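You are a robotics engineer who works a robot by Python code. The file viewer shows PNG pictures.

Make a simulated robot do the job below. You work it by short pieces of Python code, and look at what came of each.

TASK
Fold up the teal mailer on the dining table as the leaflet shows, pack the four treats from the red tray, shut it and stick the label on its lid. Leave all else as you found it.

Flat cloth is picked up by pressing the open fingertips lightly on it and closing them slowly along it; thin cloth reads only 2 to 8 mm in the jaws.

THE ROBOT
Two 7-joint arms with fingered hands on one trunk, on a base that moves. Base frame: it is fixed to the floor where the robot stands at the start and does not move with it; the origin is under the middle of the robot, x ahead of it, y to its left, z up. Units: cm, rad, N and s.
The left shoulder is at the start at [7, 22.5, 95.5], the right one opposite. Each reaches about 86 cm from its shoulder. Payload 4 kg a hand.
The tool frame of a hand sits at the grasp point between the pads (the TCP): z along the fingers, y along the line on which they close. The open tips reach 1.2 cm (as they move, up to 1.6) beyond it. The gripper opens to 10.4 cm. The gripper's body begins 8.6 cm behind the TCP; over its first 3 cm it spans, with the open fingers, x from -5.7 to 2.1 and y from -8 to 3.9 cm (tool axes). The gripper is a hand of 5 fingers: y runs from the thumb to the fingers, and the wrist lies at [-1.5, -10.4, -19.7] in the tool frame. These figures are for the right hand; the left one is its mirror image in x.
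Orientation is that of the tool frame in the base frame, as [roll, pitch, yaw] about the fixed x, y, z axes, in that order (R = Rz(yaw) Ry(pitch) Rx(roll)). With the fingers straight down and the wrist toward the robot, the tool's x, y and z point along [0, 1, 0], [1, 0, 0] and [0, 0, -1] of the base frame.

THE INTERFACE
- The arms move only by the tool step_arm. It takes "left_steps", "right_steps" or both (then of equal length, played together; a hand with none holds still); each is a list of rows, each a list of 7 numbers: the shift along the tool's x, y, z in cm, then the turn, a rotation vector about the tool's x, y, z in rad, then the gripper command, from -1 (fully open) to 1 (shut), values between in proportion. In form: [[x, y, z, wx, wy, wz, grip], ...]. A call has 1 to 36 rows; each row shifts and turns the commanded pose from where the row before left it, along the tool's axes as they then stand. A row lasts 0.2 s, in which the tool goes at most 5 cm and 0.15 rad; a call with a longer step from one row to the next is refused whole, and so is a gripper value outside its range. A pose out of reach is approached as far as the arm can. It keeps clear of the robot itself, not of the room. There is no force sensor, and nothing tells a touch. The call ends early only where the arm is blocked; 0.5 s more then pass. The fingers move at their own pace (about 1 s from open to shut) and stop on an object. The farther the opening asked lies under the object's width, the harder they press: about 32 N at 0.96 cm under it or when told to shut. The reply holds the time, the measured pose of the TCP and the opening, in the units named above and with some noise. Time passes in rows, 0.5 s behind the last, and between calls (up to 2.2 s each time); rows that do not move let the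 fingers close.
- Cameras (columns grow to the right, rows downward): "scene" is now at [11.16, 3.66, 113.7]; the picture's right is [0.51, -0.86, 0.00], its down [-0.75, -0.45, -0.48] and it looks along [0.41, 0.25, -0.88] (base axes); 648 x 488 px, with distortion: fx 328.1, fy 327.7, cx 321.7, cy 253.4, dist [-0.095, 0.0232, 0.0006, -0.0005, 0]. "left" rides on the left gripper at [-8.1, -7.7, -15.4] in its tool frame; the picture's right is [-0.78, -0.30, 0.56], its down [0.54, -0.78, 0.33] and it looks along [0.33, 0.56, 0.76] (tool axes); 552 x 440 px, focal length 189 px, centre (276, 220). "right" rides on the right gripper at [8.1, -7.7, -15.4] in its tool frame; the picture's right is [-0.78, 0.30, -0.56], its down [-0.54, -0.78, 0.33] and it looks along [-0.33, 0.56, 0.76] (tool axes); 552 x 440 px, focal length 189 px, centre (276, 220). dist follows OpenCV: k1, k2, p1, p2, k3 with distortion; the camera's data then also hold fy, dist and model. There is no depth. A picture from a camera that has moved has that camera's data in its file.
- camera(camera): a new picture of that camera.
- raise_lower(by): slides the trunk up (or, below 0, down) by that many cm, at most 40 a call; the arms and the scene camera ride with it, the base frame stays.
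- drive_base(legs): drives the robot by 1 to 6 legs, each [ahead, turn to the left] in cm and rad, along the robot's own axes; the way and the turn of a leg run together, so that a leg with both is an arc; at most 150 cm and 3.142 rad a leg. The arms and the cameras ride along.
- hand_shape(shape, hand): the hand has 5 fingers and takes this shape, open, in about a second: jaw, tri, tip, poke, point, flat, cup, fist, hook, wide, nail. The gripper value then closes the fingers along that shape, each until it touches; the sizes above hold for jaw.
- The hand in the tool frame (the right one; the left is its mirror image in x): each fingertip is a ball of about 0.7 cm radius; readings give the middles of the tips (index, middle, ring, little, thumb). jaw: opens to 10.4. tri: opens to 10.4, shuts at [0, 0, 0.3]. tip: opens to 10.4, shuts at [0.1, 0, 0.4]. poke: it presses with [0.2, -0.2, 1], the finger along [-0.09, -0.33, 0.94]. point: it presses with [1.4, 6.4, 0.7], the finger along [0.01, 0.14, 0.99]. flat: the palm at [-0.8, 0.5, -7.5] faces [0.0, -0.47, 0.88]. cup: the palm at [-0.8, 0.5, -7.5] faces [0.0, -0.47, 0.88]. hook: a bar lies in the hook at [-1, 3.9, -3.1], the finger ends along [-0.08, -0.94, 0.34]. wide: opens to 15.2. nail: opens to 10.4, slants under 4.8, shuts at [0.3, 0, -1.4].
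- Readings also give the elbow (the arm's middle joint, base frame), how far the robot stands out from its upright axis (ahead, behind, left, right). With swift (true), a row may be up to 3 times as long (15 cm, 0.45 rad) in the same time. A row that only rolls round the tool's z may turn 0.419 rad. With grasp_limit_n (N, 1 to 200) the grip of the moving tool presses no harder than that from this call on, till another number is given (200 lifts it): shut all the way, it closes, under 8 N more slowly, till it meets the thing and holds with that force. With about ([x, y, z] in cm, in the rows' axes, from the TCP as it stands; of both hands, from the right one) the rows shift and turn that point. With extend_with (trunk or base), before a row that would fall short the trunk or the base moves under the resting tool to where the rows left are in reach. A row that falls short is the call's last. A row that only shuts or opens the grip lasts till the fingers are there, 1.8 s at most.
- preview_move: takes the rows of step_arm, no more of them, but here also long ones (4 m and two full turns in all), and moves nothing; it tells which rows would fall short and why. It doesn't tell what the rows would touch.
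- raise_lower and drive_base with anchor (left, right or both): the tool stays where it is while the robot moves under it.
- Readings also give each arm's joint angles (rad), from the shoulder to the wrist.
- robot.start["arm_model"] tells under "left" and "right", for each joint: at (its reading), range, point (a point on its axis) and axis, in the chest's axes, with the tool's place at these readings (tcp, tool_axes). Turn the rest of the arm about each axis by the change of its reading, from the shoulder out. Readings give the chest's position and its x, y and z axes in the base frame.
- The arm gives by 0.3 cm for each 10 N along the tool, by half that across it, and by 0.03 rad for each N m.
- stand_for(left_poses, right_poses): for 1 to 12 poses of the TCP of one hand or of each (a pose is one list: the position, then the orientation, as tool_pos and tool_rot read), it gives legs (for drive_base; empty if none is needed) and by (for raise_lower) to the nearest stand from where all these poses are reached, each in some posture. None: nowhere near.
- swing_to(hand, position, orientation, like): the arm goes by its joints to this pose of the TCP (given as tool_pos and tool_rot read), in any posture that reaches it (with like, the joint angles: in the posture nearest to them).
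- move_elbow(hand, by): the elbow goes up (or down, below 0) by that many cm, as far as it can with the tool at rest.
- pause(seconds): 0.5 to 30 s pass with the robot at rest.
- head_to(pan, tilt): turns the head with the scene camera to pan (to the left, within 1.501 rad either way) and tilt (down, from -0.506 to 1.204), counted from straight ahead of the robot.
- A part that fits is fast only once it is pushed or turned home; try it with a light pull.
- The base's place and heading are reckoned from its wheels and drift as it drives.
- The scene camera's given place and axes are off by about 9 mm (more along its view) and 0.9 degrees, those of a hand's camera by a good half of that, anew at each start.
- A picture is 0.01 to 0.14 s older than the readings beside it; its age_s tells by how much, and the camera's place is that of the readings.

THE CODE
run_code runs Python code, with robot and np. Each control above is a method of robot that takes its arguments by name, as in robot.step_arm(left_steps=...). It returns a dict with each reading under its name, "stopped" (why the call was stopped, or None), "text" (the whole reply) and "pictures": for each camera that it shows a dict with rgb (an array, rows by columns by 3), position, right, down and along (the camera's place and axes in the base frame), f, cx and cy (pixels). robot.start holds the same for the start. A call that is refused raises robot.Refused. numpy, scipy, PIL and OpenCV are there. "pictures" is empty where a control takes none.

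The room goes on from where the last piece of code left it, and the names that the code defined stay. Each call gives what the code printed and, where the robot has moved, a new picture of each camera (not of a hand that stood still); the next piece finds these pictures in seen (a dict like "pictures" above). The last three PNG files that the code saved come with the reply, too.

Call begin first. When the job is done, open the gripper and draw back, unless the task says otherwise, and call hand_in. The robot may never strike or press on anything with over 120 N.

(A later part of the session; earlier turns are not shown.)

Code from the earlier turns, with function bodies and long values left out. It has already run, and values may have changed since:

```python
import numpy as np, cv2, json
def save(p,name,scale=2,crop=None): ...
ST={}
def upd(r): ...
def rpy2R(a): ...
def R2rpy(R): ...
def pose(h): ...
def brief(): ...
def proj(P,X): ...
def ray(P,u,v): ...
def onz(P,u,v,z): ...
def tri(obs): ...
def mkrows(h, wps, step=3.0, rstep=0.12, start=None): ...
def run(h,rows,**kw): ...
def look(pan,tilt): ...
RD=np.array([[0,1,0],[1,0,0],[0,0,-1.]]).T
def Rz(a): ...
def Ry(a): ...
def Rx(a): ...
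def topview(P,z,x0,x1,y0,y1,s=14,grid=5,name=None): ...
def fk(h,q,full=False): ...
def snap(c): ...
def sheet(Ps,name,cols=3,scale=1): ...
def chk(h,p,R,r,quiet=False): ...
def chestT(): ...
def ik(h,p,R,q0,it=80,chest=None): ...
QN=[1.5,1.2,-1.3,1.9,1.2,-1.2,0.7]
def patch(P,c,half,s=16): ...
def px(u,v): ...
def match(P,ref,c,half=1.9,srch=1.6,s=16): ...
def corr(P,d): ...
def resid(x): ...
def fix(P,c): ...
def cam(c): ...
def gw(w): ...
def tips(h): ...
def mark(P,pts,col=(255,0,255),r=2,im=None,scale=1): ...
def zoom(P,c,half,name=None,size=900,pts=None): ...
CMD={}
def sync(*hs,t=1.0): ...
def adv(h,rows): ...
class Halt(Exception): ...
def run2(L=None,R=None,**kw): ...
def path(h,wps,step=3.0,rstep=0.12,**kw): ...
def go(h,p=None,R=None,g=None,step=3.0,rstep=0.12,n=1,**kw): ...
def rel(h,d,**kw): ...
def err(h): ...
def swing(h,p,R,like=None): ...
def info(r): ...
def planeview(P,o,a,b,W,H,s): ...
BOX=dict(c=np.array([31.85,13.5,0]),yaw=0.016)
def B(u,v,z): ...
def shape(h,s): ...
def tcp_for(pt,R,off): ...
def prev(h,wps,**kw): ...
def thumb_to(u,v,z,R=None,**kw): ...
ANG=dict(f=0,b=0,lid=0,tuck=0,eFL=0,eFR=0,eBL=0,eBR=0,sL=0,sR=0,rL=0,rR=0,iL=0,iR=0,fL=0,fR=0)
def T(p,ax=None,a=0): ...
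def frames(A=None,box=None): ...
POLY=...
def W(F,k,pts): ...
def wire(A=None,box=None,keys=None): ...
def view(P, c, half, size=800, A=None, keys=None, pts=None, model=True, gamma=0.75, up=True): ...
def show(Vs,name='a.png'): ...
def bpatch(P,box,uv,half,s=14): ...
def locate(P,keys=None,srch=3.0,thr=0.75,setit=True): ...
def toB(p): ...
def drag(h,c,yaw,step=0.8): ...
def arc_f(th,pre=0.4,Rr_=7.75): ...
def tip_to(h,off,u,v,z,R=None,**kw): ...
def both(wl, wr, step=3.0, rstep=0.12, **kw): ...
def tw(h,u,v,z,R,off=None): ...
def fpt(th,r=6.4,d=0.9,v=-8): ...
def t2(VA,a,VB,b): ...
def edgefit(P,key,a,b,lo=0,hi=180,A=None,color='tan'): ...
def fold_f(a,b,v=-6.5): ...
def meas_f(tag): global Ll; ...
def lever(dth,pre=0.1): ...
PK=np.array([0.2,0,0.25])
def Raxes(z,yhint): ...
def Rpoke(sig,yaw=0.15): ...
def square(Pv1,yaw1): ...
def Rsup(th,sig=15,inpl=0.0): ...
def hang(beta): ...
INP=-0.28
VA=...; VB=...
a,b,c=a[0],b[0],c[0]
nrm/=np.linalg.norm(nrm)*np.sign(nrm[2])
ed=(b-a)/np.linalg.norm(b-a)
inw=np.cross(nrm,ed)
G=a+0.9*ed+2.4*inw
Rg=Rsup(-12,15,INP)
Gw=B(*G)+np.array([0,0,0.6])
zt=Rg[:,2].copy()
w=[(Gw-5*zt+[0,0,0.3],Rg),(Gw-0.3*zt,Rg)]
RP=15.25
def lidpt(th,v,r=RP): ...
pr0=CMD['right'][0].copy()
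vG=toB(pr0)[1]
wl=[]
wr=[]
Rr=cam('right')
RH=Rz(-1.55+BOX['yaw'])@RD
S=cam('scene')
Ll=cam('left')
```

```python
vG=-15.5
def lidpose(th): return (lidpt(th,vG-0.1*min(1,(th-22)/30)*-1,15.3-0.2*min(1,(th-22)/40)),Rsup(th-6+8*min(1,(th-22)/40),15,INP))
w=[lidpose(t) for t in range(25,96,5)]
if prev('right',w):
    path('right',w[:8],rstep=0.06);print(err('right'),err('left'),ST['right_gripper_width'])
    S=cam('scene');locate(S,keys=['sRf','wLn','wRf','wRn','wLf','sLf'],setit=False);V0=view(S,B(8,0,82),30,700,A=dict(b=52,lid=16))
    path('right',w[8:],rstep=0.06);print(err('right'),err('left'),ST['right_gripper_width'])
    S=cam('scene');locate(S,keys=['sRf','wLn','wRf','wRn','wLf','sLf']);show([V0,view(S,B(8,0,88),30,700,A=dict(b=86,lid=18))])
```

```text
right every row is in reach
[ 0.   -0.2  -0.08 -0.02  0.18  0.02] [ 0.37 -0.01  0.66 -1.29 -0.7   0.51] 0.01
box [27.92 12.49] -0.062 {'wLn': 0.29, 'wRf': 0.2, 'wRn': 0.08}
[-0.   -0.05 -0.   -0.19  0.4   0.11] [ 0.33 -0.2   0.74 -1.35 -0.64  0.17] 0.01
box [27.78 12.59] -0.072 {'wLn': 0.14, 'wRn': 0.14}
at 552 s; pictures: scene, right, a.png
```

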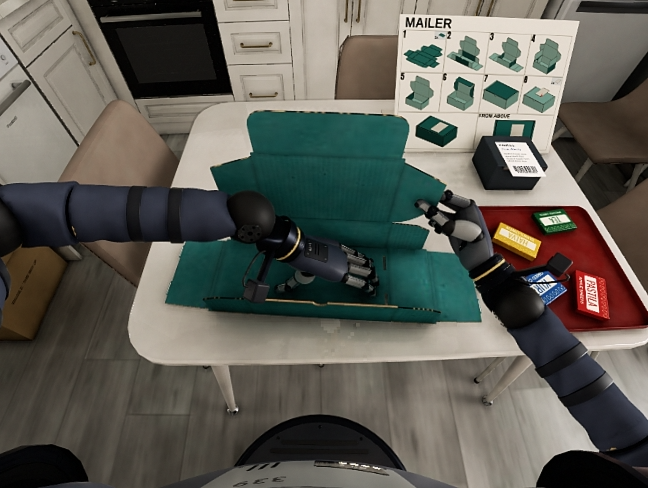

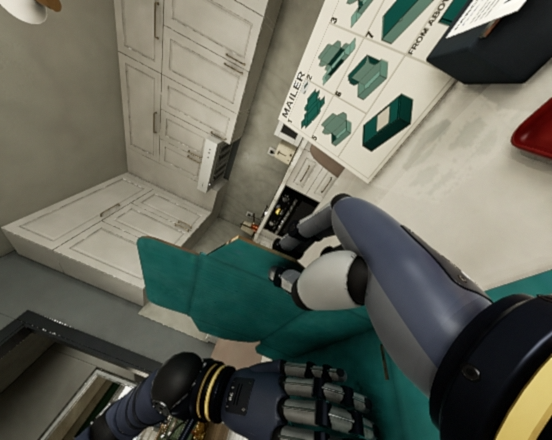

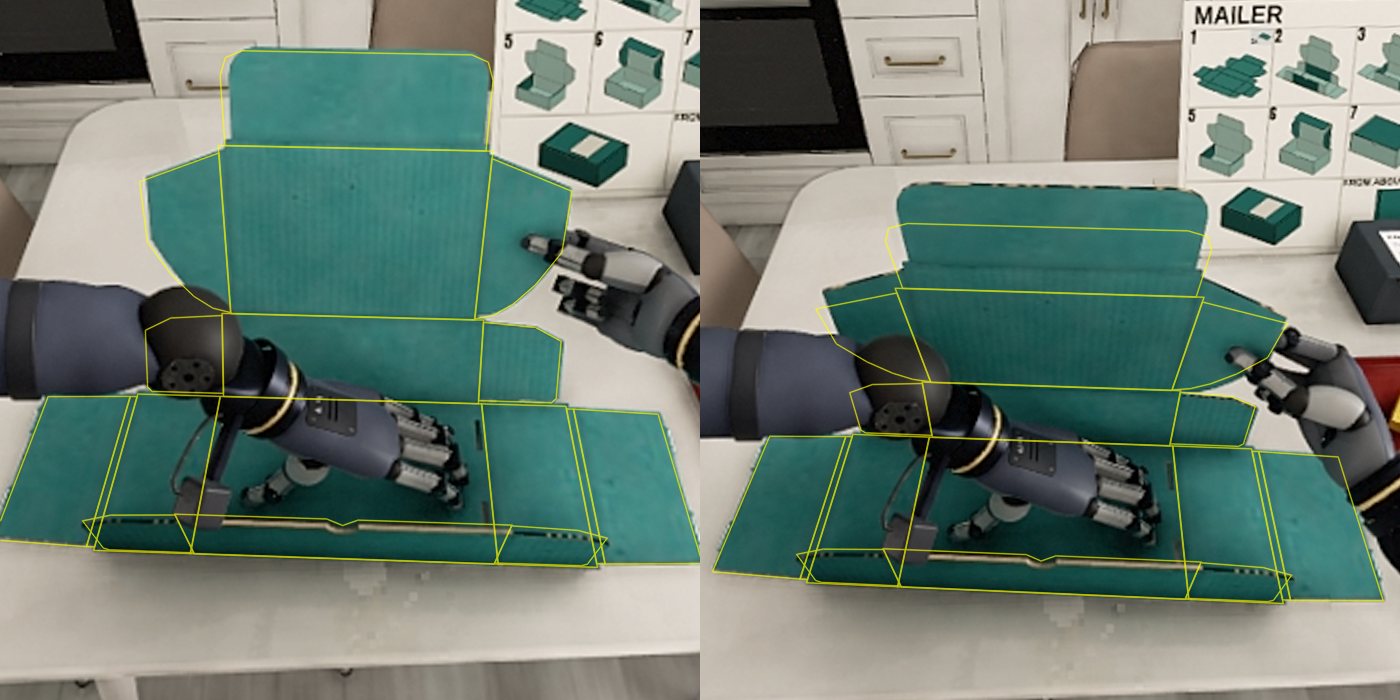

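```python
path('right',[lidpose(t) for t in range(90,49,-5)],rstep=0.06)
go('right',g=gw(4.5));upd(robot.pause(seconds=0.5))
p,R=CMD['right'];go('right',p-6*R[:,2]+np.array([0,-1,0.5]),step=1.5)
S=cam('scene');locate(S,keys=['sRf','wLn','wRf','wRn','wLf','sLf'])
def tealmask(P):
    im=P['rgb'].astype(np.float32);r,g,b=im[:,:,0],im[:,:,1],im[:,:,2]
    return np.clip(((g-r)/(g+r+12)-0.08)/0.12,0,1)
def render(P,A,box=None,keys=None,ss=2):
    H,Wd=P['rgb'].shape[:2];m=np.zeros((H*ss,Wd*ss),np.uint8)
    for pl in wire(A,box,keys):
        d=np.concatenate([np.linspace(pl[i],pl[i+1],5,endpoint=False) for i in range(len(pl)-1)])
        if ((d-P['position'])@P['along']).min()<1: continue
        cv2.fillPoly(m,[np.round(((proj(P,d)+.5)*ss-.5)*8).astype(np.int32)],255,cv2.LINE_8,3)
    return cv2.resize(m,(Wd,H),interpolation=cv2.INTER_AREA)/255.
from scipy.optimize import minimize
def silfit(Ps,keys,A=None,fitbox=False,setit=True,st=4):
    A={**ANG,**(A or {})};data=[]
    for P in Ps:
        t=tealmask(P);im=P['rgb'].astype(np.float32)
        bg=((im.min(2)>110)&(t<0.3)&(im[:,:,0]>=im[:,:,2])).astype(np.float32)
        data.append((P,t,bg))
    def un(x):
        a={**A,**{k:x[i] for i,k in enumerate(keys)}};bx=BOX
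        if fitbox: bx=dict(c=BOX['c']+np.array([x[-3],x[-2],0])/8,yaw=BOX['yaw']+x[-1]/150)
        return a,bx
    def f(x):
        a,bx=un(x);e=0
        for P,t,bg in data:
            m=render(P,a,bx);e+=(m*bg).sum()+((1-m)*t*roi[id(P)]).sum()
        return e
    roi={id(P):cv2.dilate((render(P,A)>0).astype(np.uint8),np.ones((41,41),np.uint8)) for P in Ps}
    x0=np.array([A[k] for k in keys]+([0,0,0] if fitbox else []),float)
    for it in range(2):
        s=minimize(f,x0,method='Nelder-Mead',options=dict(initial_simplex=np.vstack([x0,x0+st*np.eye(len(x0))/(1+it)]),xatol=0.2,fatol=1,maxfev=80*len(x0)));x0=s.x
    a,bx=un(s.x);print({k:round(float(a[k]),1) for k in keys},bx['c'][:2],round(bx['yaw'],3),'cost',round(s.fun))
    if setit: ANG.update({k:float(a[k]) for k in keys});BOX.update(bx)
    return a
Rr=cam('right')
silfit([S,Rr],['b','lid','tuck'],A=dict(b=48,lid=-2))
show([view(S,B(8,0,82),30,700),view(Rr,B(12,0,82),22,700)])
```

```text
box [27.84 12.57] -0.065 {'sRf': 0.03, 'wLn': 0.18, 'wRf': 0.03, 'wRn': 0.04}
{'b': 54.1, 'lid': -11.4, 'tuck': 7.9} [27.84 12.57] -0.065 cost 3062
at 560 s; pictures: scene, right, a.png
```

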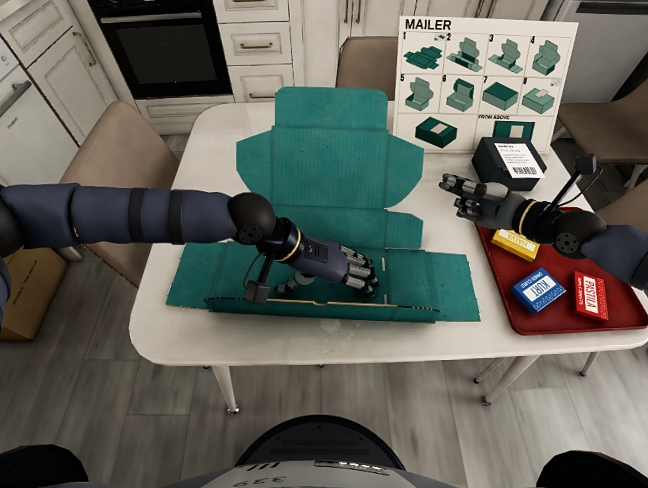

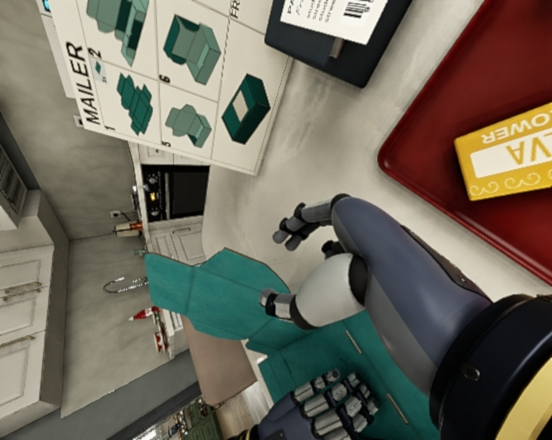

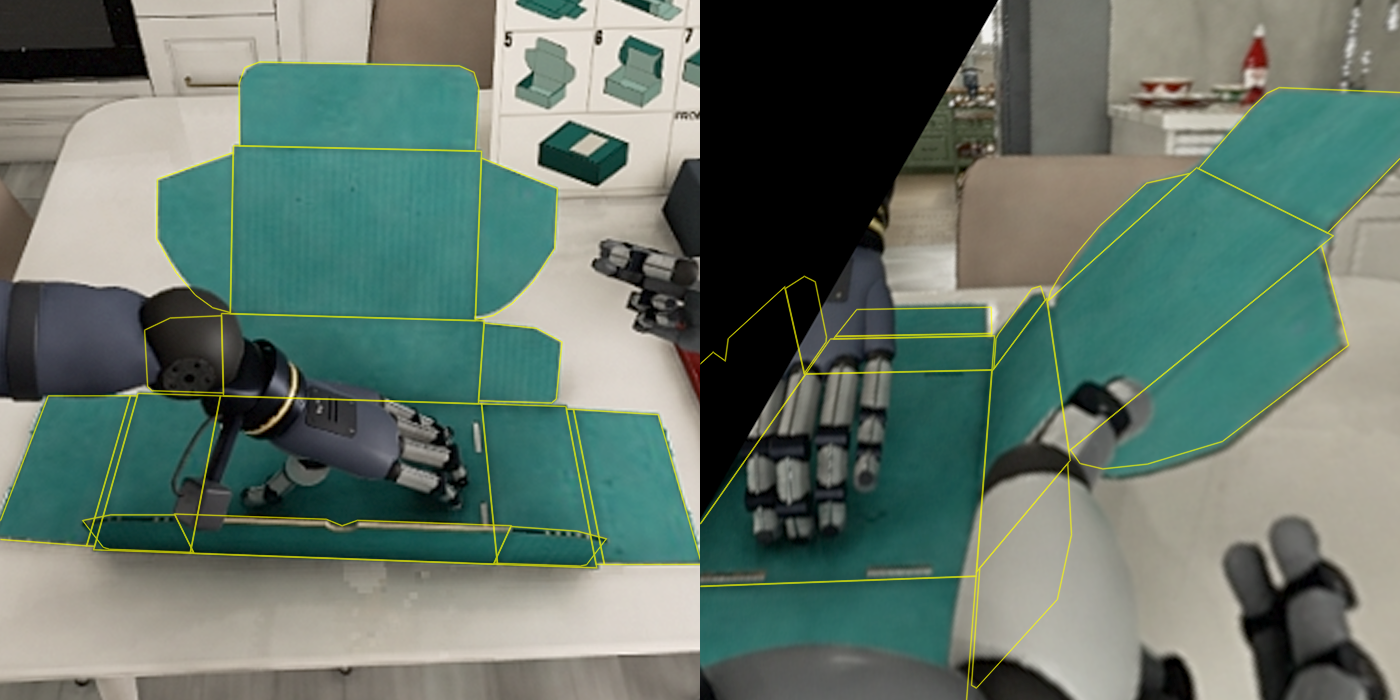

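```python
BODY=[((0.6,2.3,-8.0),1.2),((-1.1,2.4,-7.8),1.2),((-2.9,2.0,-8.2),1.2),((-4.6,1.2,-9),1.2),((0,-1,-10.8),1.9),((-3.6,-1.5,-11),1.9),((-3.5,-4.5,-13),2.1),((0.3,-4,-10.5),2.0),((-1.5,-7.5,-15.8),4.0),((-1.5,-10.4,-19.7),4.8),((4.5,-7.7,-15.6),1.2),((8.3,-7.9,-15.8),2.5)]
CURL=[((-1.1,3.2,-3.6),.85),((-2.9,3.1,-4.1),.85),((-4.7,2.6,-5.2),.85),((-1.1,0.9,-3.2),.8),((-2.7,0.7,-3.9),.8),((-4.2,0.4,-4.8),.8),((-1,-0.3,-4.7),.7),((-2.5,-0.7,-5.5),.7),((-3.7,-0.9,-6.1),.7)]
def hand_sph(h,shp=None,w=None):
    shp=shp or ST[h+'_shape']
    if shp=='poke':
        L=[((0.2,0,0.25),.7),((0.35,0.7,-1.5),.8),((0.5,2.0,-3.6),.9),((0.55,2.15,-5.8),.9),((0.64,-0.33,-4.06),.75),((0.8,-2.4,-3.4),.9),((0.9,-4.4,-6.2),1.3),((0.8,-4.4,-8.3),1.7)]+CURL
    elif shp=='nail':
        L=[((0.1,3.05,-1.42),.7),((0.2,4.6,-2.2),.8),((0.4,5.5,-4.5),.9),((0.5,3.9,-6.2),.9),((0.1,-3.1,-1.45),.75),((0.3,-5.2,-2.1),.9),((0.6,-4.8,-5.3),1.3),((0.7,-4.4,-8),1.7)]+CURL
    elif shp=='point':
        L=[((1.35,6.2,0),.7),((1.3,5.9,-1.9),.8),((1.1,5.0,-4.2),.9),((0.85,3.6,-6.1),.9),((1.8,3.1,-2.76),.75),((1.8,1.1,-2.9),.9),((1.5,-1.5,-5.5),1.3),((1,-3,-8.3),1.7)]+CURL
    else:
        w=ST[h+'_gripper_width'] if w is None else w;a=w/2+0.7;L=[]
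        fs=[(0.6,0.35),(-1.1,0.4),(-2.8,0),(-4.3,-1.5)][:{'tip':1,'tri':2}.get(shp,4)]
        for x,z in fs: L+=[((x,a,z),.7),((x,0.85*a+0.9,z-1.8),.8),((x,0.6*a+1.9,z-4.1),.9),((x,0.3*a+2.1,z-6.1),.9)]
        L+=[((0,-a,0.25),.75),((0.2,-0.85*a-1.2,-1.9),.9),((0.5,-0.45*a-2.8,-5),1.3),((0.6,-0.2*a-3.6,-8),1.7)]
        if shp in('tip','tri'): L+=[s for i,s in enumerate(CURL) if shp=='tip' or i%3]
    L=L+BODY;P_=np.array([s[0] for s in L],float)
    if h=='left': P_[:,0]*=-1
    return P_,np.array([s[1] for s in L])
def polydist(F,k,pts):
    q=(pts-F[k][:3,3])@F[k][:3,:3];pl=np.array(POLY[k],np.float32)
    d=np.array([max(0,-cv2.pointPolygonTest(pl,(float(x),float(y)),True)) for x,y,_ in q])
    return np.hypot(d,q[:,2])-0.15
def clear(h,p,R,A=None,shp=None,w=None,skip=(),top=3):
    c,r=hand_sph(h,shp,w);pts=np.array(p)+c@R.T;F=frames(A);out=[]
    D={k:polydist(F,k,pts)-r for k in POLY};D['table']=pts[:,2]-75-r
    for k,d in D.items():
        d=d.copy();d[list(skip)]=99;i=int(np.argmin(d));out.append((round(float(d[i]),1),k,i))
    return sorted(out)[:top]
def Rpush(th): return Rz(BOX['yaw'])@Ry(-np.radians(th-90))@Rpoke(22,0.85)
def pushpose(b,l,v=-4,d=0.9,rl=3.0):
    F=frames(dict(b=b,lid=l));pt=W(F,'lid',[(rl,v,-d)])[0];th=b+l;th=th if th<100 else 100+(th-100)*0.7
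    R=Rpush(max(th,52));return tcp_for(pt,R,PK),R
q=np.array(ST['right_joint angles'])
for b,l,d in ((53,-9,2.2),(53,-9,0.9),(70,0,.9),(90,8,.9),(110,12,.9),(132,15,.9)):
    p,R=pushpose(b,l,d=d);q,e=ik('right',p,R,q);print(b,toB(p),clear('right',p,R,dict(b=b,lid=l),'poke',skip=[0]),q,round(e,3))
RW=Rz(BOX['yaw']-0.35)@RD
for b,l in ((90,8),(110,12),(122,14),(134,16)): print(b,[c for c in clear('left',B(0.3,23.6,76.3),RW,dict(b=b,lid=l),'jaw',10.4,top=7) if c[1] not in('iL','table','rL','sL')])
```

```text
53 [16.24 -4.2  81.71] [(-0.3, 'table', 20), (1.7, 'fR', 6), (1.7, 'lid', 5)] [ 1.14  0.09 -0.88  0.06  2.21 -1.79 -0.02] 0.133
53 [15.33 -4.2  82.64] [(0.4, 'fR', 6), (0.4, 'lid', 5), (0.6, 'table', 20)] [ 1.14  0.08 -0.86  0.06  2.19 -1.79 -0.01] 0.079
70 [12.44 -4.2  84.87] [(0.6, 'lid', 5), (0.8, 'fR', 6), (3.6, 'b', 1)] [ 1.19  0.08 -0.96  0.06  2.25 -1.8  -0.27] 0.13
90 [ 8.41 -4.2  86.04] [(0.6, 'lid', 5), (0.8, 'fR', 6), (3.6, 'b', 1)] [ 1.24  0.06 -1.23  0.06  2.48 -1.82 -0.69] 0.396
110 [ 4.44 -4.2  85.56] [(0.9, 'lid', 5), (1.2, 'fR', 6), (3.5, 'b', 1)] [ 1.22  0.05 -1.57  0.06  2.83 -1.85 -0.98] 0.611
132 [ 0.65 -4.2  83.46] [(1.1, 'lid', 5), (1.5, 'fR', 6), (3.4, 'b', 1)] [ 1.14  0.06 -1.51  0.06  2.83 -1.87 -1.31] 0.797
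90 [(2.0, 'eBL', 1), (5.3, 'eFL', 18), (6.7, 'fL', 20)]
110 [(1.3, 'eBL', 2), (4.5, 'fL', 20), (5.3, 'eFL', 18)]
122 [(1.1, 'eBL', 1), (2.6, 'fL', 31), (5.3, 'eFL', 18)]
134 [(1.1, 'eBL', 1), (3.0, 'fL', 31), (5.3, 'eFL', 18)]
at 560 s; pictures: none, as the robot has not moved
```

```python
def hookpose(b,l,fl,d=0.9,rl=6.6,out=3.9,k=0.6):
    F=frames(dict(b=b,lid=l,fR=fl));pt=W(F,'fR',[(rl,-out,-d)])[0];th=b+l
    R=Rz(BOX['yaw'])@Ry(-np.radians((th-90)*k))@Rpoke(18,0.35);return tcp_for(pt,R,PK),R
q=np.array([1.0,0.6,-0.9,1.0,2.1,-0.9,-0.2])
SEQ=((53,-9,0,2.2),(53,-9,0,0.9),(70,3,6,.9),(90,12,10,.9),(110,17,13,.9),(122,20,15,.9),(132,22,15,.9))
for b,l,fl,d in SEQ:
    p,R=hookpose(b,l,fl,d);q,e=ik('right',p,R,q);print(b,toB(p),clear('right',p,R,dict(b=b,lid=l,fR=fl),'poke',skip=[0],top=4),q,round(e,3))
```

```text
53 [ 18.74 -15.23  84.27] [(0.1, 'fR', 5), (3.7, 'table', 10), (5.1, 'lid', 1), (7.5, 'eBR', 13)] [ 0.94  0.69 -0.96  0.99  2.3  -1.16  0.33] 0.0
53 [ 17.84 -15.23  85.21] [(0.2, 'fR', 5), (4.5, 'lid', 1), (4.7, 'table', 10), (6.8, 'eBR', 13)] [ 0.93  0.73 -0.96  1.07  2.3  -1.13  0.37] 0.0
70 [ 12.86 -15.3   88.57] [(0.1, 'fR', 5), (4.5, 'lid', 1), (6.1, 'eBR', 13), (7.9, 'b', 1)] [ 0.77  0.93 -0.85  1.47  2.32 -0.91  0.22] 0.0
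90 [  6.65 -15.33  89.4 ] [(0.2, 'fR', 5), (4.5, 'lid', 1), (5.4, 'eBR', 13), (7.6, 'b', 1)] [ 0.5   1.08 -0.68  1.79  2.4  -0.7  -0.09] 0.0
110 [  1.18 -15.33  87.73] [(0.5, 'fR', 5), (4.5, 'lid', 1), (4.8, 'eBR', 13), (7.4, 'b', 1)] [ 0.13  1.13 -0.44  1.96  2.54 -0.59 -0.54] 0.0
122 [ -1.6  -15.33  85.72] [(0.7, 'fR', 5), (4.5, 'eBR', 10), (4.5, 'lid', 1), (5.7, 'eFR', 5)] [-0.09  1.07 -0.29  2.01  2.59 -0.6  -0.82] 0.0
132 [ -3.4  -15.33  83.73] [(0.8, 'fR', 5), (2.9, 'eFR', 5), (4.1, 'eBR', 10), (4.5, 'lid', 1)] [-0.22  0.99 -0.21  2.    2.58 -0.66 -1.02] 0.0
at 560 s; pictures: none, as the robot has not moved
```

```python
rel('left',[0,0,13]);go('left',B(0,22,90),Rz(-0.8)@RD);shape('left','jaw')
go('left',B(0.3,23.6,80),RW);sync('left');go('left',B(0.3,23.6,76.8),step=1.5);go('left',B(0.3,23.6,75.45),step=0.7);upd(robot.pause(seconds=.5));print(err('left'),toB(tips('left')))
S=cam('scene');locate(S,keys=['sRf','wLn','wRf','wRn','wLf','sLf'])
shape('right','poke')
p,R=hookpose(53,-9,0,2.4,out=4.3)
w=[(p+Rz(BOX['yaw'])@np.array([0,-7,0.5]),R),(p,R)]
if prev('right',w):
    path('right',w[:1]);sync('right');path('right',w[1:],step=1.5)
    S=cam('scene');Rr=cam('right');show([view(S,B(8,0,82),30,700),view(Rr,B(16,-12,85),12,700,pts=tips('right')[:1])]);brief()
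```

```text
[-0.   -0.17  0.77 -0.26 -1.7  -0.23] [[ 5.36 20.84 76.04]
 [ 6.21 22.34 76.15]
 [ 6.85 23.93 76.4 ]
 [ 7.   25.49 78.26]
 [-5.32 25.49 75.91]]
box [27.81 12.56] -0.063 {'sRf': 0.01, 'wLn': 0.03, 'wRf': 0.0, 'wRn': 0.0, 'sLf': 0.05}
right every row is in reach
left [29.74 36.   76.07] [3.116, -0.006, 1.155] w 9.27 jaw q [1.297, 1.234, -1.766, 2.225, 0.649, -0.798, 0.953] elb [4.31, 66.55, 105.29]
right [45.53 -4.24 84.43] [-1.839, -1.1, 0.634] w 0.01 poke q [0.812, 0.565, -0.555, 0.963, 1.958, -1.328, 0.414] elb [12.63, -25.6, 90.95]
t 578.2 stopped None chest [-15.57, 13.97, 109.2] base [-15.21, 13.9, -0.016]
at 579 s; pictures: scene, right, left, a.png
```

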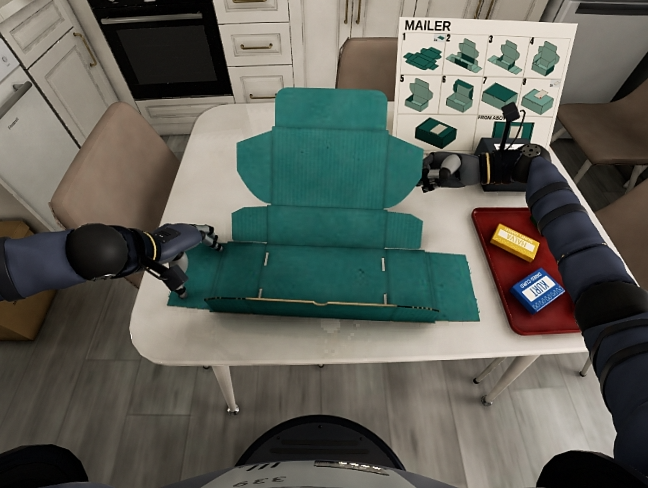

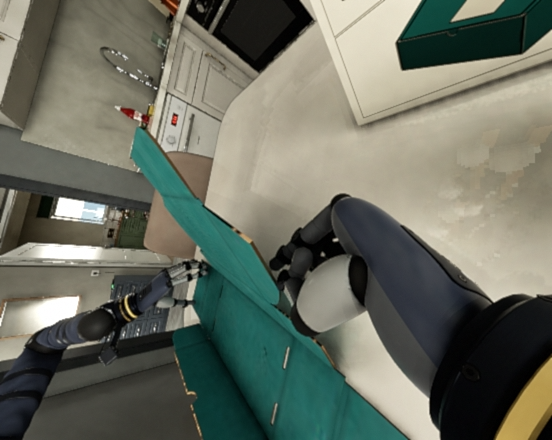

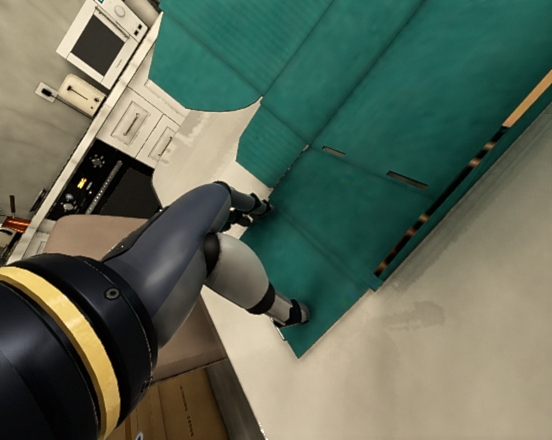

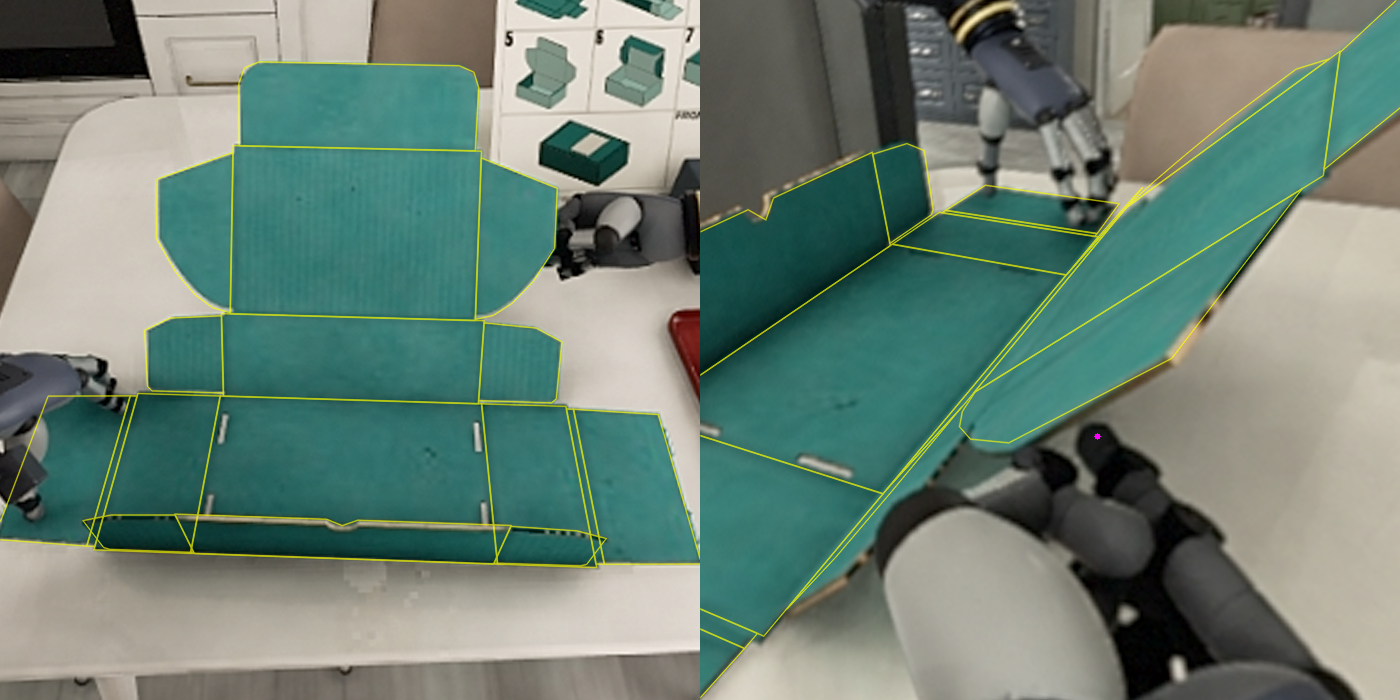

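```python
def hk(b):
    l=np.interp(b,[53,70,90,110,132,140],[-9,2,10,15,20,21]);fl=np.interp(b,[53,70,90,132],[0,6,10,14])
    return hookpose(b,l,fl,0.9,out=4.2)
path('right',[hk(b) for b in range(53,91,4)],rstep=0.06,step=1.5)
S=cam('scene');locate(S,keys=['sRf','wLn','wRf','wRn','wLf','sLf','sRn'])
path('right',[hk(b) for b in range(92,113,4)],rstep=0.06,step=1.5);print(err('left'),err('right'))
S=cam('scene');locate(S,keys=['sRf','wLn','wRf','wRn','wLf','sLf','sRn']);Ll=cam('left');Rr=cam('right')
silfit([S,Ll,Rr],['b','lid','tuck','fR'],A=dict(b=112,lid=15,fR=12))
show([view(S,B(0,0,84),30,600),view(Rr,B(2,-10,84),14,600,pts=tips('right')[:1]),view(Ll,B(2,10,82),14,600)])
```

```text
box [27.55 12.49] -0.076 {'wLn': 0.07, 'wRf': 0.1, 'wRn': 0.1, 'sLf': 0.07}
[-0.01 -0.22  0.76 -0.19 -1.55 -0.63] [ 0.1  -0.18  0.22  0.06 -0.06 -0.24]
box [27.44 12.58] -0.078 {'sRf': 0.01, 'wLn': 0.05, 'wRn': 0.01, 'wLf': 1.12, 'sLf': 0.06}
{'b': 116.0, 'lid': 6.2, 'tuck': 13.2, 'fR': 10.0} [27.44 12.58] -0.078 cost 5554
at 587 s; pictures: scene, right, a.png
```

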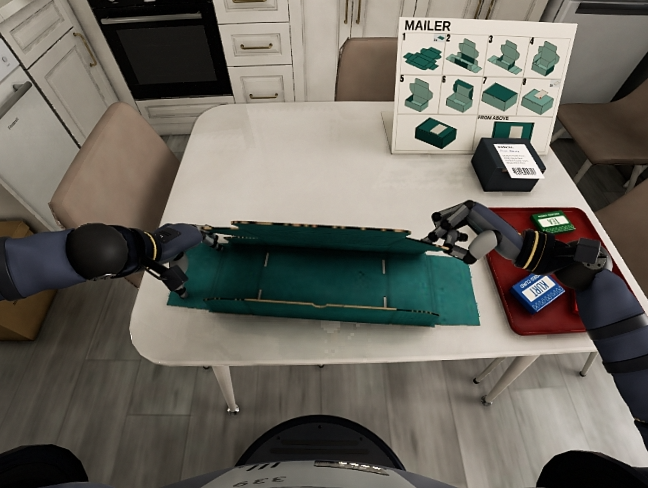

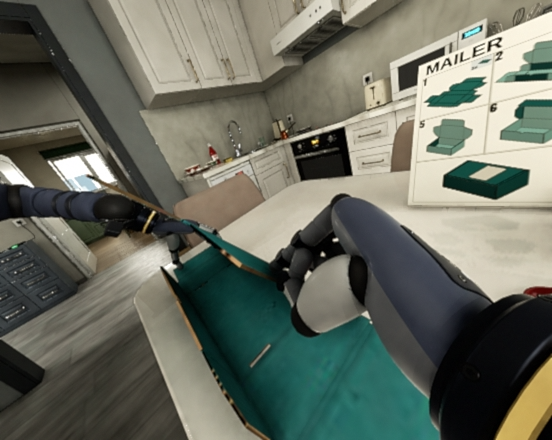

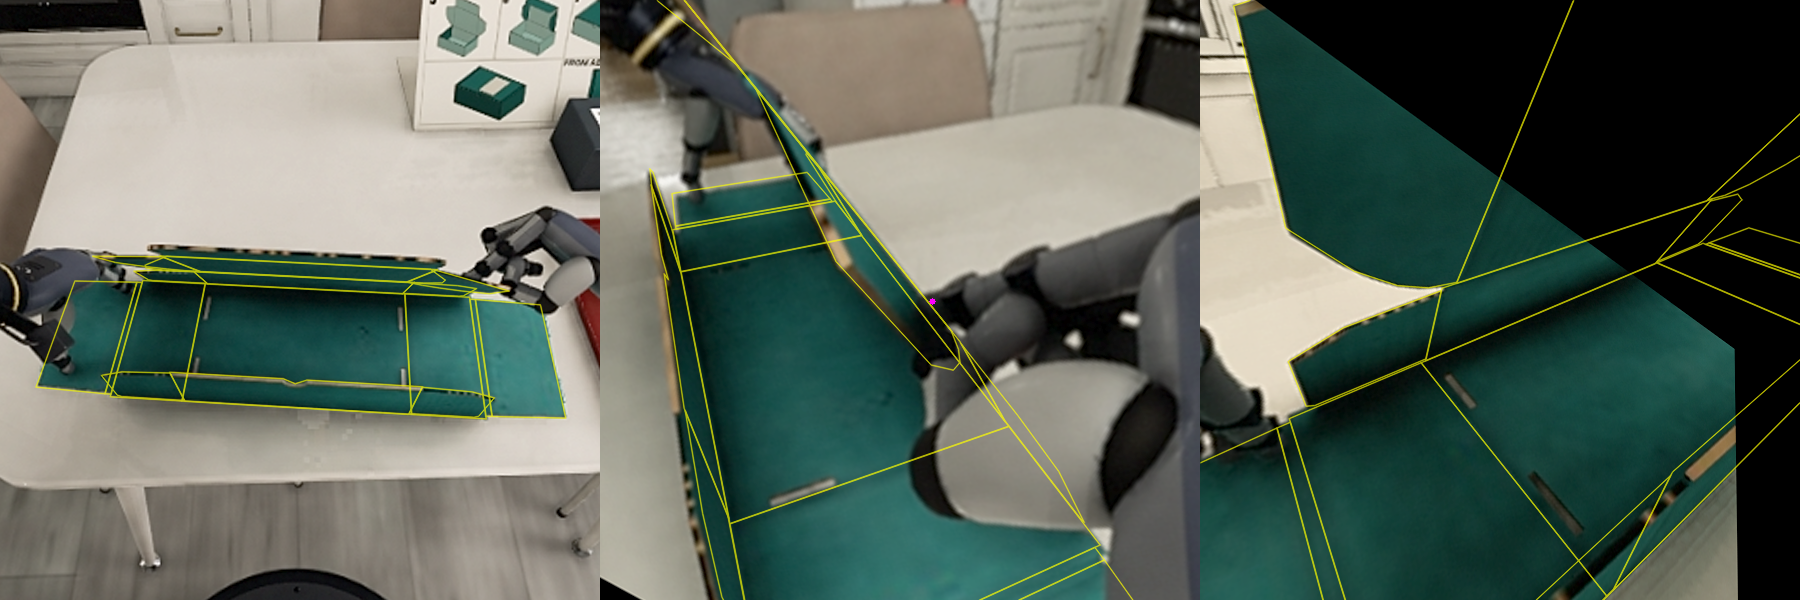

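```python
def hk(b):
    l=np.interp(b,[80,90,116,132],[0,2,8,10]);fl=np.interp(b,[80,90,116,132],[0,3,17,18])
    return hookpose(b,l,fl,0.9,out=4.2)
def meas_b(b,l,keys=('b','lid')):
    global S,Ll,Rr
    S=cam('scene');Ll=cam('left');Rr=cam('right')
    return silfit([S,Ll,Rr],list(keys),A=dict(b=b,lid=l))
ANG['tuck']=5
path('right',[hk(b) for b in range(116,129,3)],rstep=0.06,step=1.0);meas_b(128,8)
path('right',[hk(b) for b in range(124,71,-4)],rstep=0.06,step=1.5);upd(robot.pause(seconds=1.5));ANG['fR']=0
meas_b(86,0,('b','lid','tuck','fR'));locate(S,keys=['sRf','wLn','wRf','wRn','wLf','sLf','sRn'])
show([view(S,B(0,0,84),30,600),view(Rr,B(7,-10,84),14,600,pts=tips('right')[:1]),view(Ll,B(6,10,82),14,600)])
```

```text
{'b': 131.4, 'lid': 7.1} [27.44 12.58] -0.078 cost 2365
{'b': 98.6, 'lid': 5.8, 'tuck': 2.0, 'fR': 6.3} [27.44 12.58] -0.078 cost 2519
box [27.49 12.55] -0.08 {'sRf': 0.01, 'wLn': 0.03, 'wRf': 0.0, 'wRn': 0.0, 'sLf': 0.05}
at 598 s; pictures: scene, right, a.png
```

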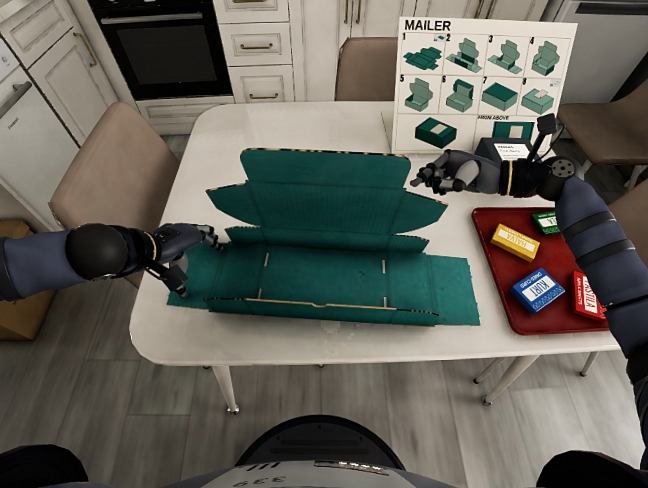

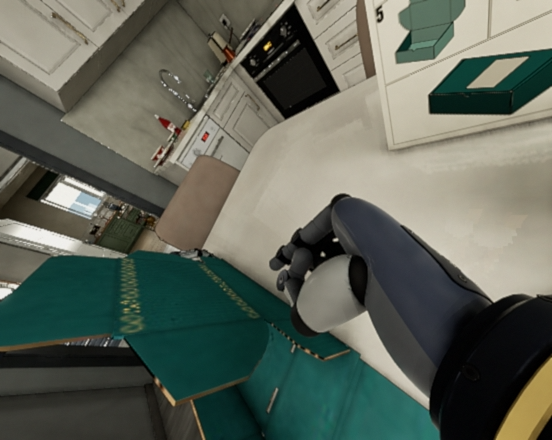

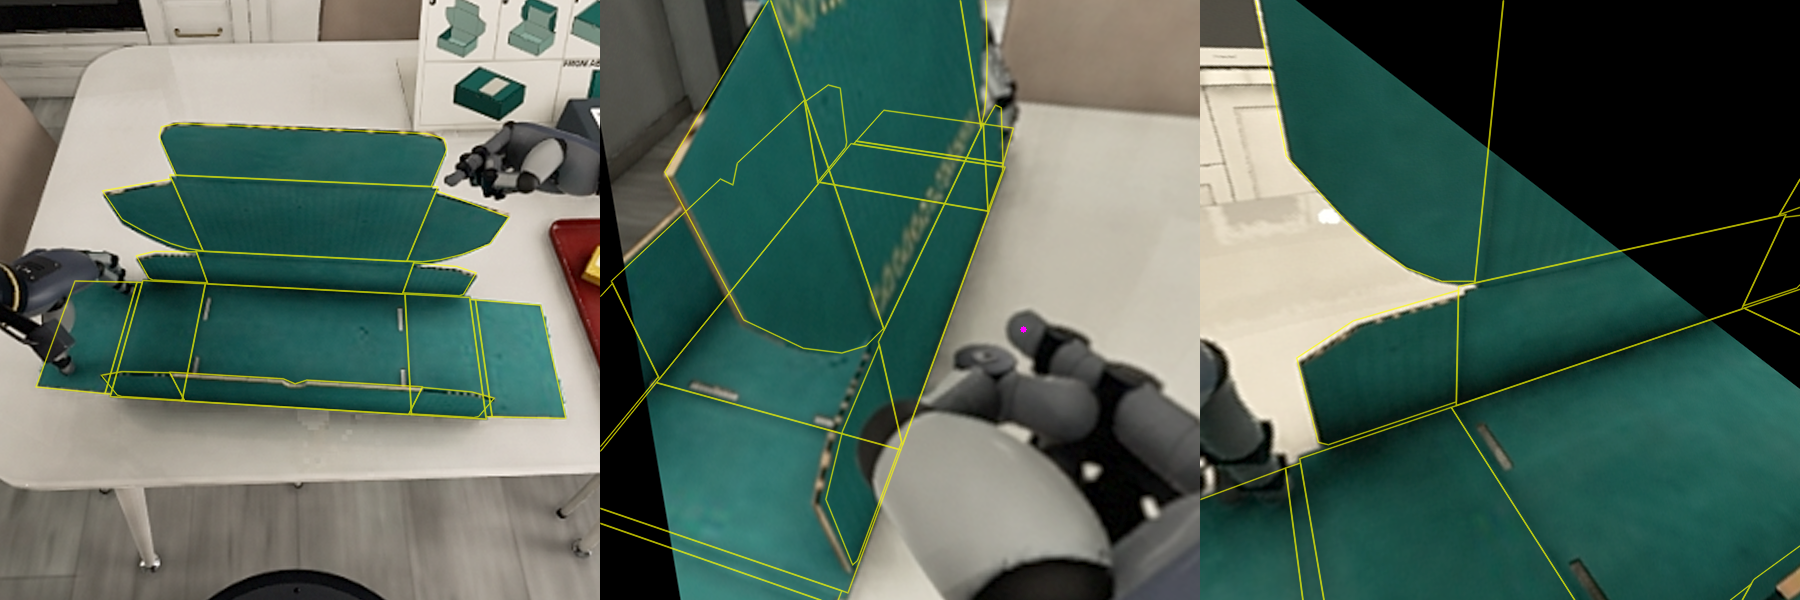

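```python
def backpose(b,l,fl,d=1.0,rl=7.2,out=4.0,k=0.6):
    F=frames(dict(b=b,lid=l,fR=fl));pt=W(F,'fR',[(rl,-out,d)])[0];th=b+l
    R=Rz(BOX['yaw'])@Ry(-np.radians((th-90)*k))@Rpoke(18,-0.55);return tcp_for(pt,R,PK),R
def bk(b,d=1.0): return backpose(b,np.interp(b,[50,98],[-12,5]),np.interp(b,[50,98],[-12,5]),d)
for b in (98,75,52): print(clear('right',*bk(b),dict(b=b,lid=np.interp(b,[50,98],[-12,5]),fR=np.interp(b,[50,98],[-12,5])),'poke',skip=[0]))
out=Rz(BOX['yaw'])@np.array([0,-7,0.5]);p,R=bk(98,2.5)
w=[(CMD['right'][0]+out,None),(p+out,R),(p,R)]+[bk(b) for b in range(98,57,-5)]
if prev('right',w):
    path('right',w[:3],step=2);path('right',w[3:],step=1.5,rstep=0.06);print(err('left'))
    meas_b(58,-9)
    path('right',[bk(b) for b in range(62,99,5)]+[bk(98,2.5)],step=1.5);upd(robot.pause(seconds=1.5))
    meas_b(92,2,('b','lid','tuck','fR'));locate(S,keys=['sRf','wLn','wRf','wRn','wLf','sLf','sRn'])
    show([view(S,B(0,0,84),30,600),view(Rr,B(7,-10,84),14,600,pts=tips('right')[:1]),view(Ll,B(6,10,82),14,600)])
```

```text
[(0.1, 'fR', 1), (4.9, 'lid', 1), (6.4, 'eBR', 10)]
[(0.5, 'fR', 1), (4.9, 'lid', 1), (5.9, 'eBR', 10)]
[(0.8, 'fR', 1), (5.0, 'lid', 1), (5.1, 'eBR', 13)]
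right every row is in reach
STOP/SHORT None ['right hand out of reach, approached as far as the arm can: row 10 (row 10: joint 3, 5 at its end (1 is at the shoulder); short by 0.9 cm and 0.052 rad)']
left [29.69 35.86 76.23] [3.118, -0.005, 1.151] w 9.19 jaw q [1.272, 1.232, -1.735, 2.224, 0.658, -0.803, 0.939] elb [4.44, 66.65, 104.77]
right [36.2  -3.48 89.78] [-2.812, -1.176, 0.636] w 0.01 poke q [1.983, 1.026, -2.557, 2.321, 2.859, 0.874, 0.344] elb [7.82, -36.65, 114.74]
t 608.1 stopped None chest [-15.55, 13.93, 109.05] base [-15.21, 13.9, -0.016]
Traceback (most recent call last):
  File "code88", line 10, in <module>
    path('right',w[:3],step=2);path('right',w[3:],step=1.5,rstep=0.06);print(err('left'))
                               ~~~~^^^^^^^^^^^^^^^^^^^^^^^^^^^^^^^^^^^
  File "code18", line 32, in path
    return run2(**{'L' if h=='left' else 'R':rows},**kw)
  File "code18", line 26, in run2
    raise Halt()
Halt
at 608 s; pictures: scene, right
```

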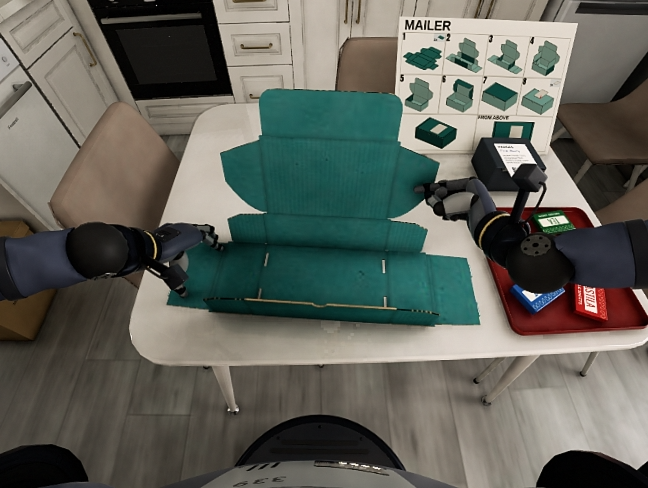

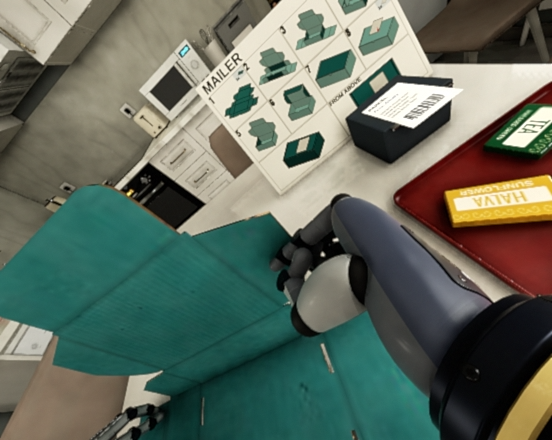

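```python
path('right',[bk(b) for b in (88,93,98)]+[bk(98,2.5)],step=1.5)
rel('right',[-1,-7,2])
def Rfront(th): return Rz(BOX['yaw']+0.55)@Ry(-0.85+np.radians(90-th)*0.5)@RD
def frontpose(b,l,d=0.85,v=-7,rl=7.5):
    F=frames(dict(b=b,lid=l));R=Rfront(b+l);return tcp_for(W(F,'lid',[(rl,v,d)])[0],R,PK),R
def fp(b,d=0.85): return frontpose(b,np.interp(b,[50,98],[-10,5]),d)
q=np.array(QN)
for b in (98,75,55):
    p,R=fp(b);q,e=ik('right',p,R,q);print(q,round(e,3),clear('right',p,R,dict(b=b,lid=np.interp(b,[50,98],[-10,5])),'poke',skip=[0]))
p,R=fp(98,4);p=p+np.array([-2,-14,6]);q,e=ik('right',p,R,[1.0,1.0,-1.0,2.1,0.6,-0.6,0.6]);print(p,q,e);brief()
```

```text
[ 0.74  1.03 -1.39  2.42 -0.76 -0.88  1.66] 0.0 [(-0.8, 'lid', 8), (-0.5, 'fR', 10), (1.6, 'tuck', 9)]
[ 1.09  0.97 -1.41  2.26 -0.06 -0.8   1.37] 0.0 [(0.2, 'lid', 9), (0.3, 'fR', 10), (1.4, 'tuck', 9)]
[ 1.32  0.86 -1.53  2.    0.4  -0.74  1.14] 0.0 [(1.4, 'lid', 1), (2.2, 'fR', 10), (2.5, 'tuck', 9)]
[25.86 -8.78 95.47] [-0.8   1.13  0.42  2.48 -1.14 -0.14  2.18] 0.0812974802163804
left [29.68 35.86 76.23] [3.117, -0.006, 1.15] w 9.19 jaw q [1.309, 1.232, -1.775, 2.225, 0.658, -0.794, 0.948] elb [4.67, 66.55, 105.26]
right [27.41 -9.69 91.25] [2.692, -1.296, 1.372] w 0.01 poke q [1.477, 1.585, -2.239, 2.473, 2.222, 0.791, 0.258] elb [-8.27, -41.9, 107.64]
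t 613.9 stopped None chest [-15.55, 13.87, 109.04] base [-15.21, 13.9, -0.016]
at 614 s; pictures: scene, right
```

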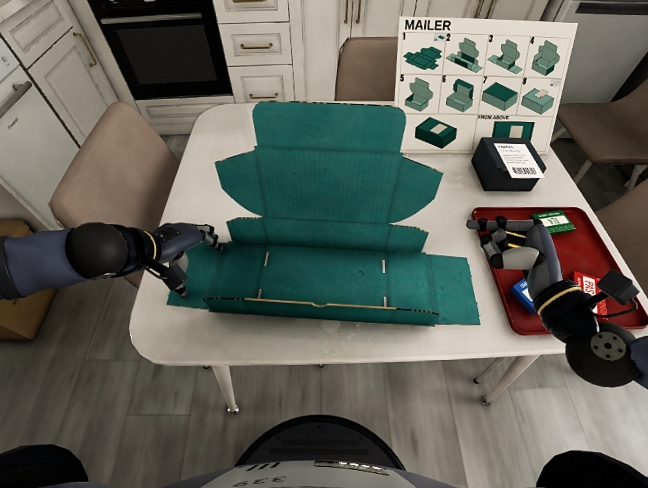

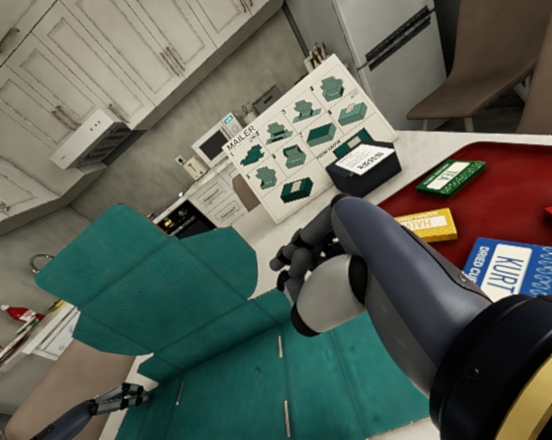

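```python
meas_b(92,2,('b','lid','tuck','fR'))
show([view(S,B(0,0,84),30,600),view(Rr,B(7,-10,84),14,600),view(Ll,B(6,10,82),14,600)])
go('right',[33,-18,99])
q,e=ik('right',[34,-20,98],Rz(0.5)@RD,QN);print(q,e)
swing('right',[34,-20,98],Rz(0.5)@RD,q);brief()
```

```text
{'b': 87.2, 'lid': -2.1, 'tuck': 3.2, 'fR': -0.5} [27.49 12.55] -0.08 cost 2364
[ 1.53  1.36 -1.25  1.93  1.62 -1.2   0.07] 2.227737146970991e-06
left [29.66 35.78 76.11] [3.115, -0.005, 1.151] w 9.23 jaw q [1.318, 1.237, -1.768, 2.232, 0.672, -0.805, 0.942] elb [4.76, 66.53, 105.16]
right [ 33.99 -19.97  97.89] [3.142, -0.003, 2.074] w 0.01 poke q [1.553, 1.358, -1.26, 1.929, 1.634, -1.201, 0.066] elb [-0.57, -40.73, 109.12]
t 623.3 stopped None chest [-15.48, 13.98, 108.44] base [-15.21, 13.9, -0.016]
at 623 s; pictures: scene, right, a.png
```

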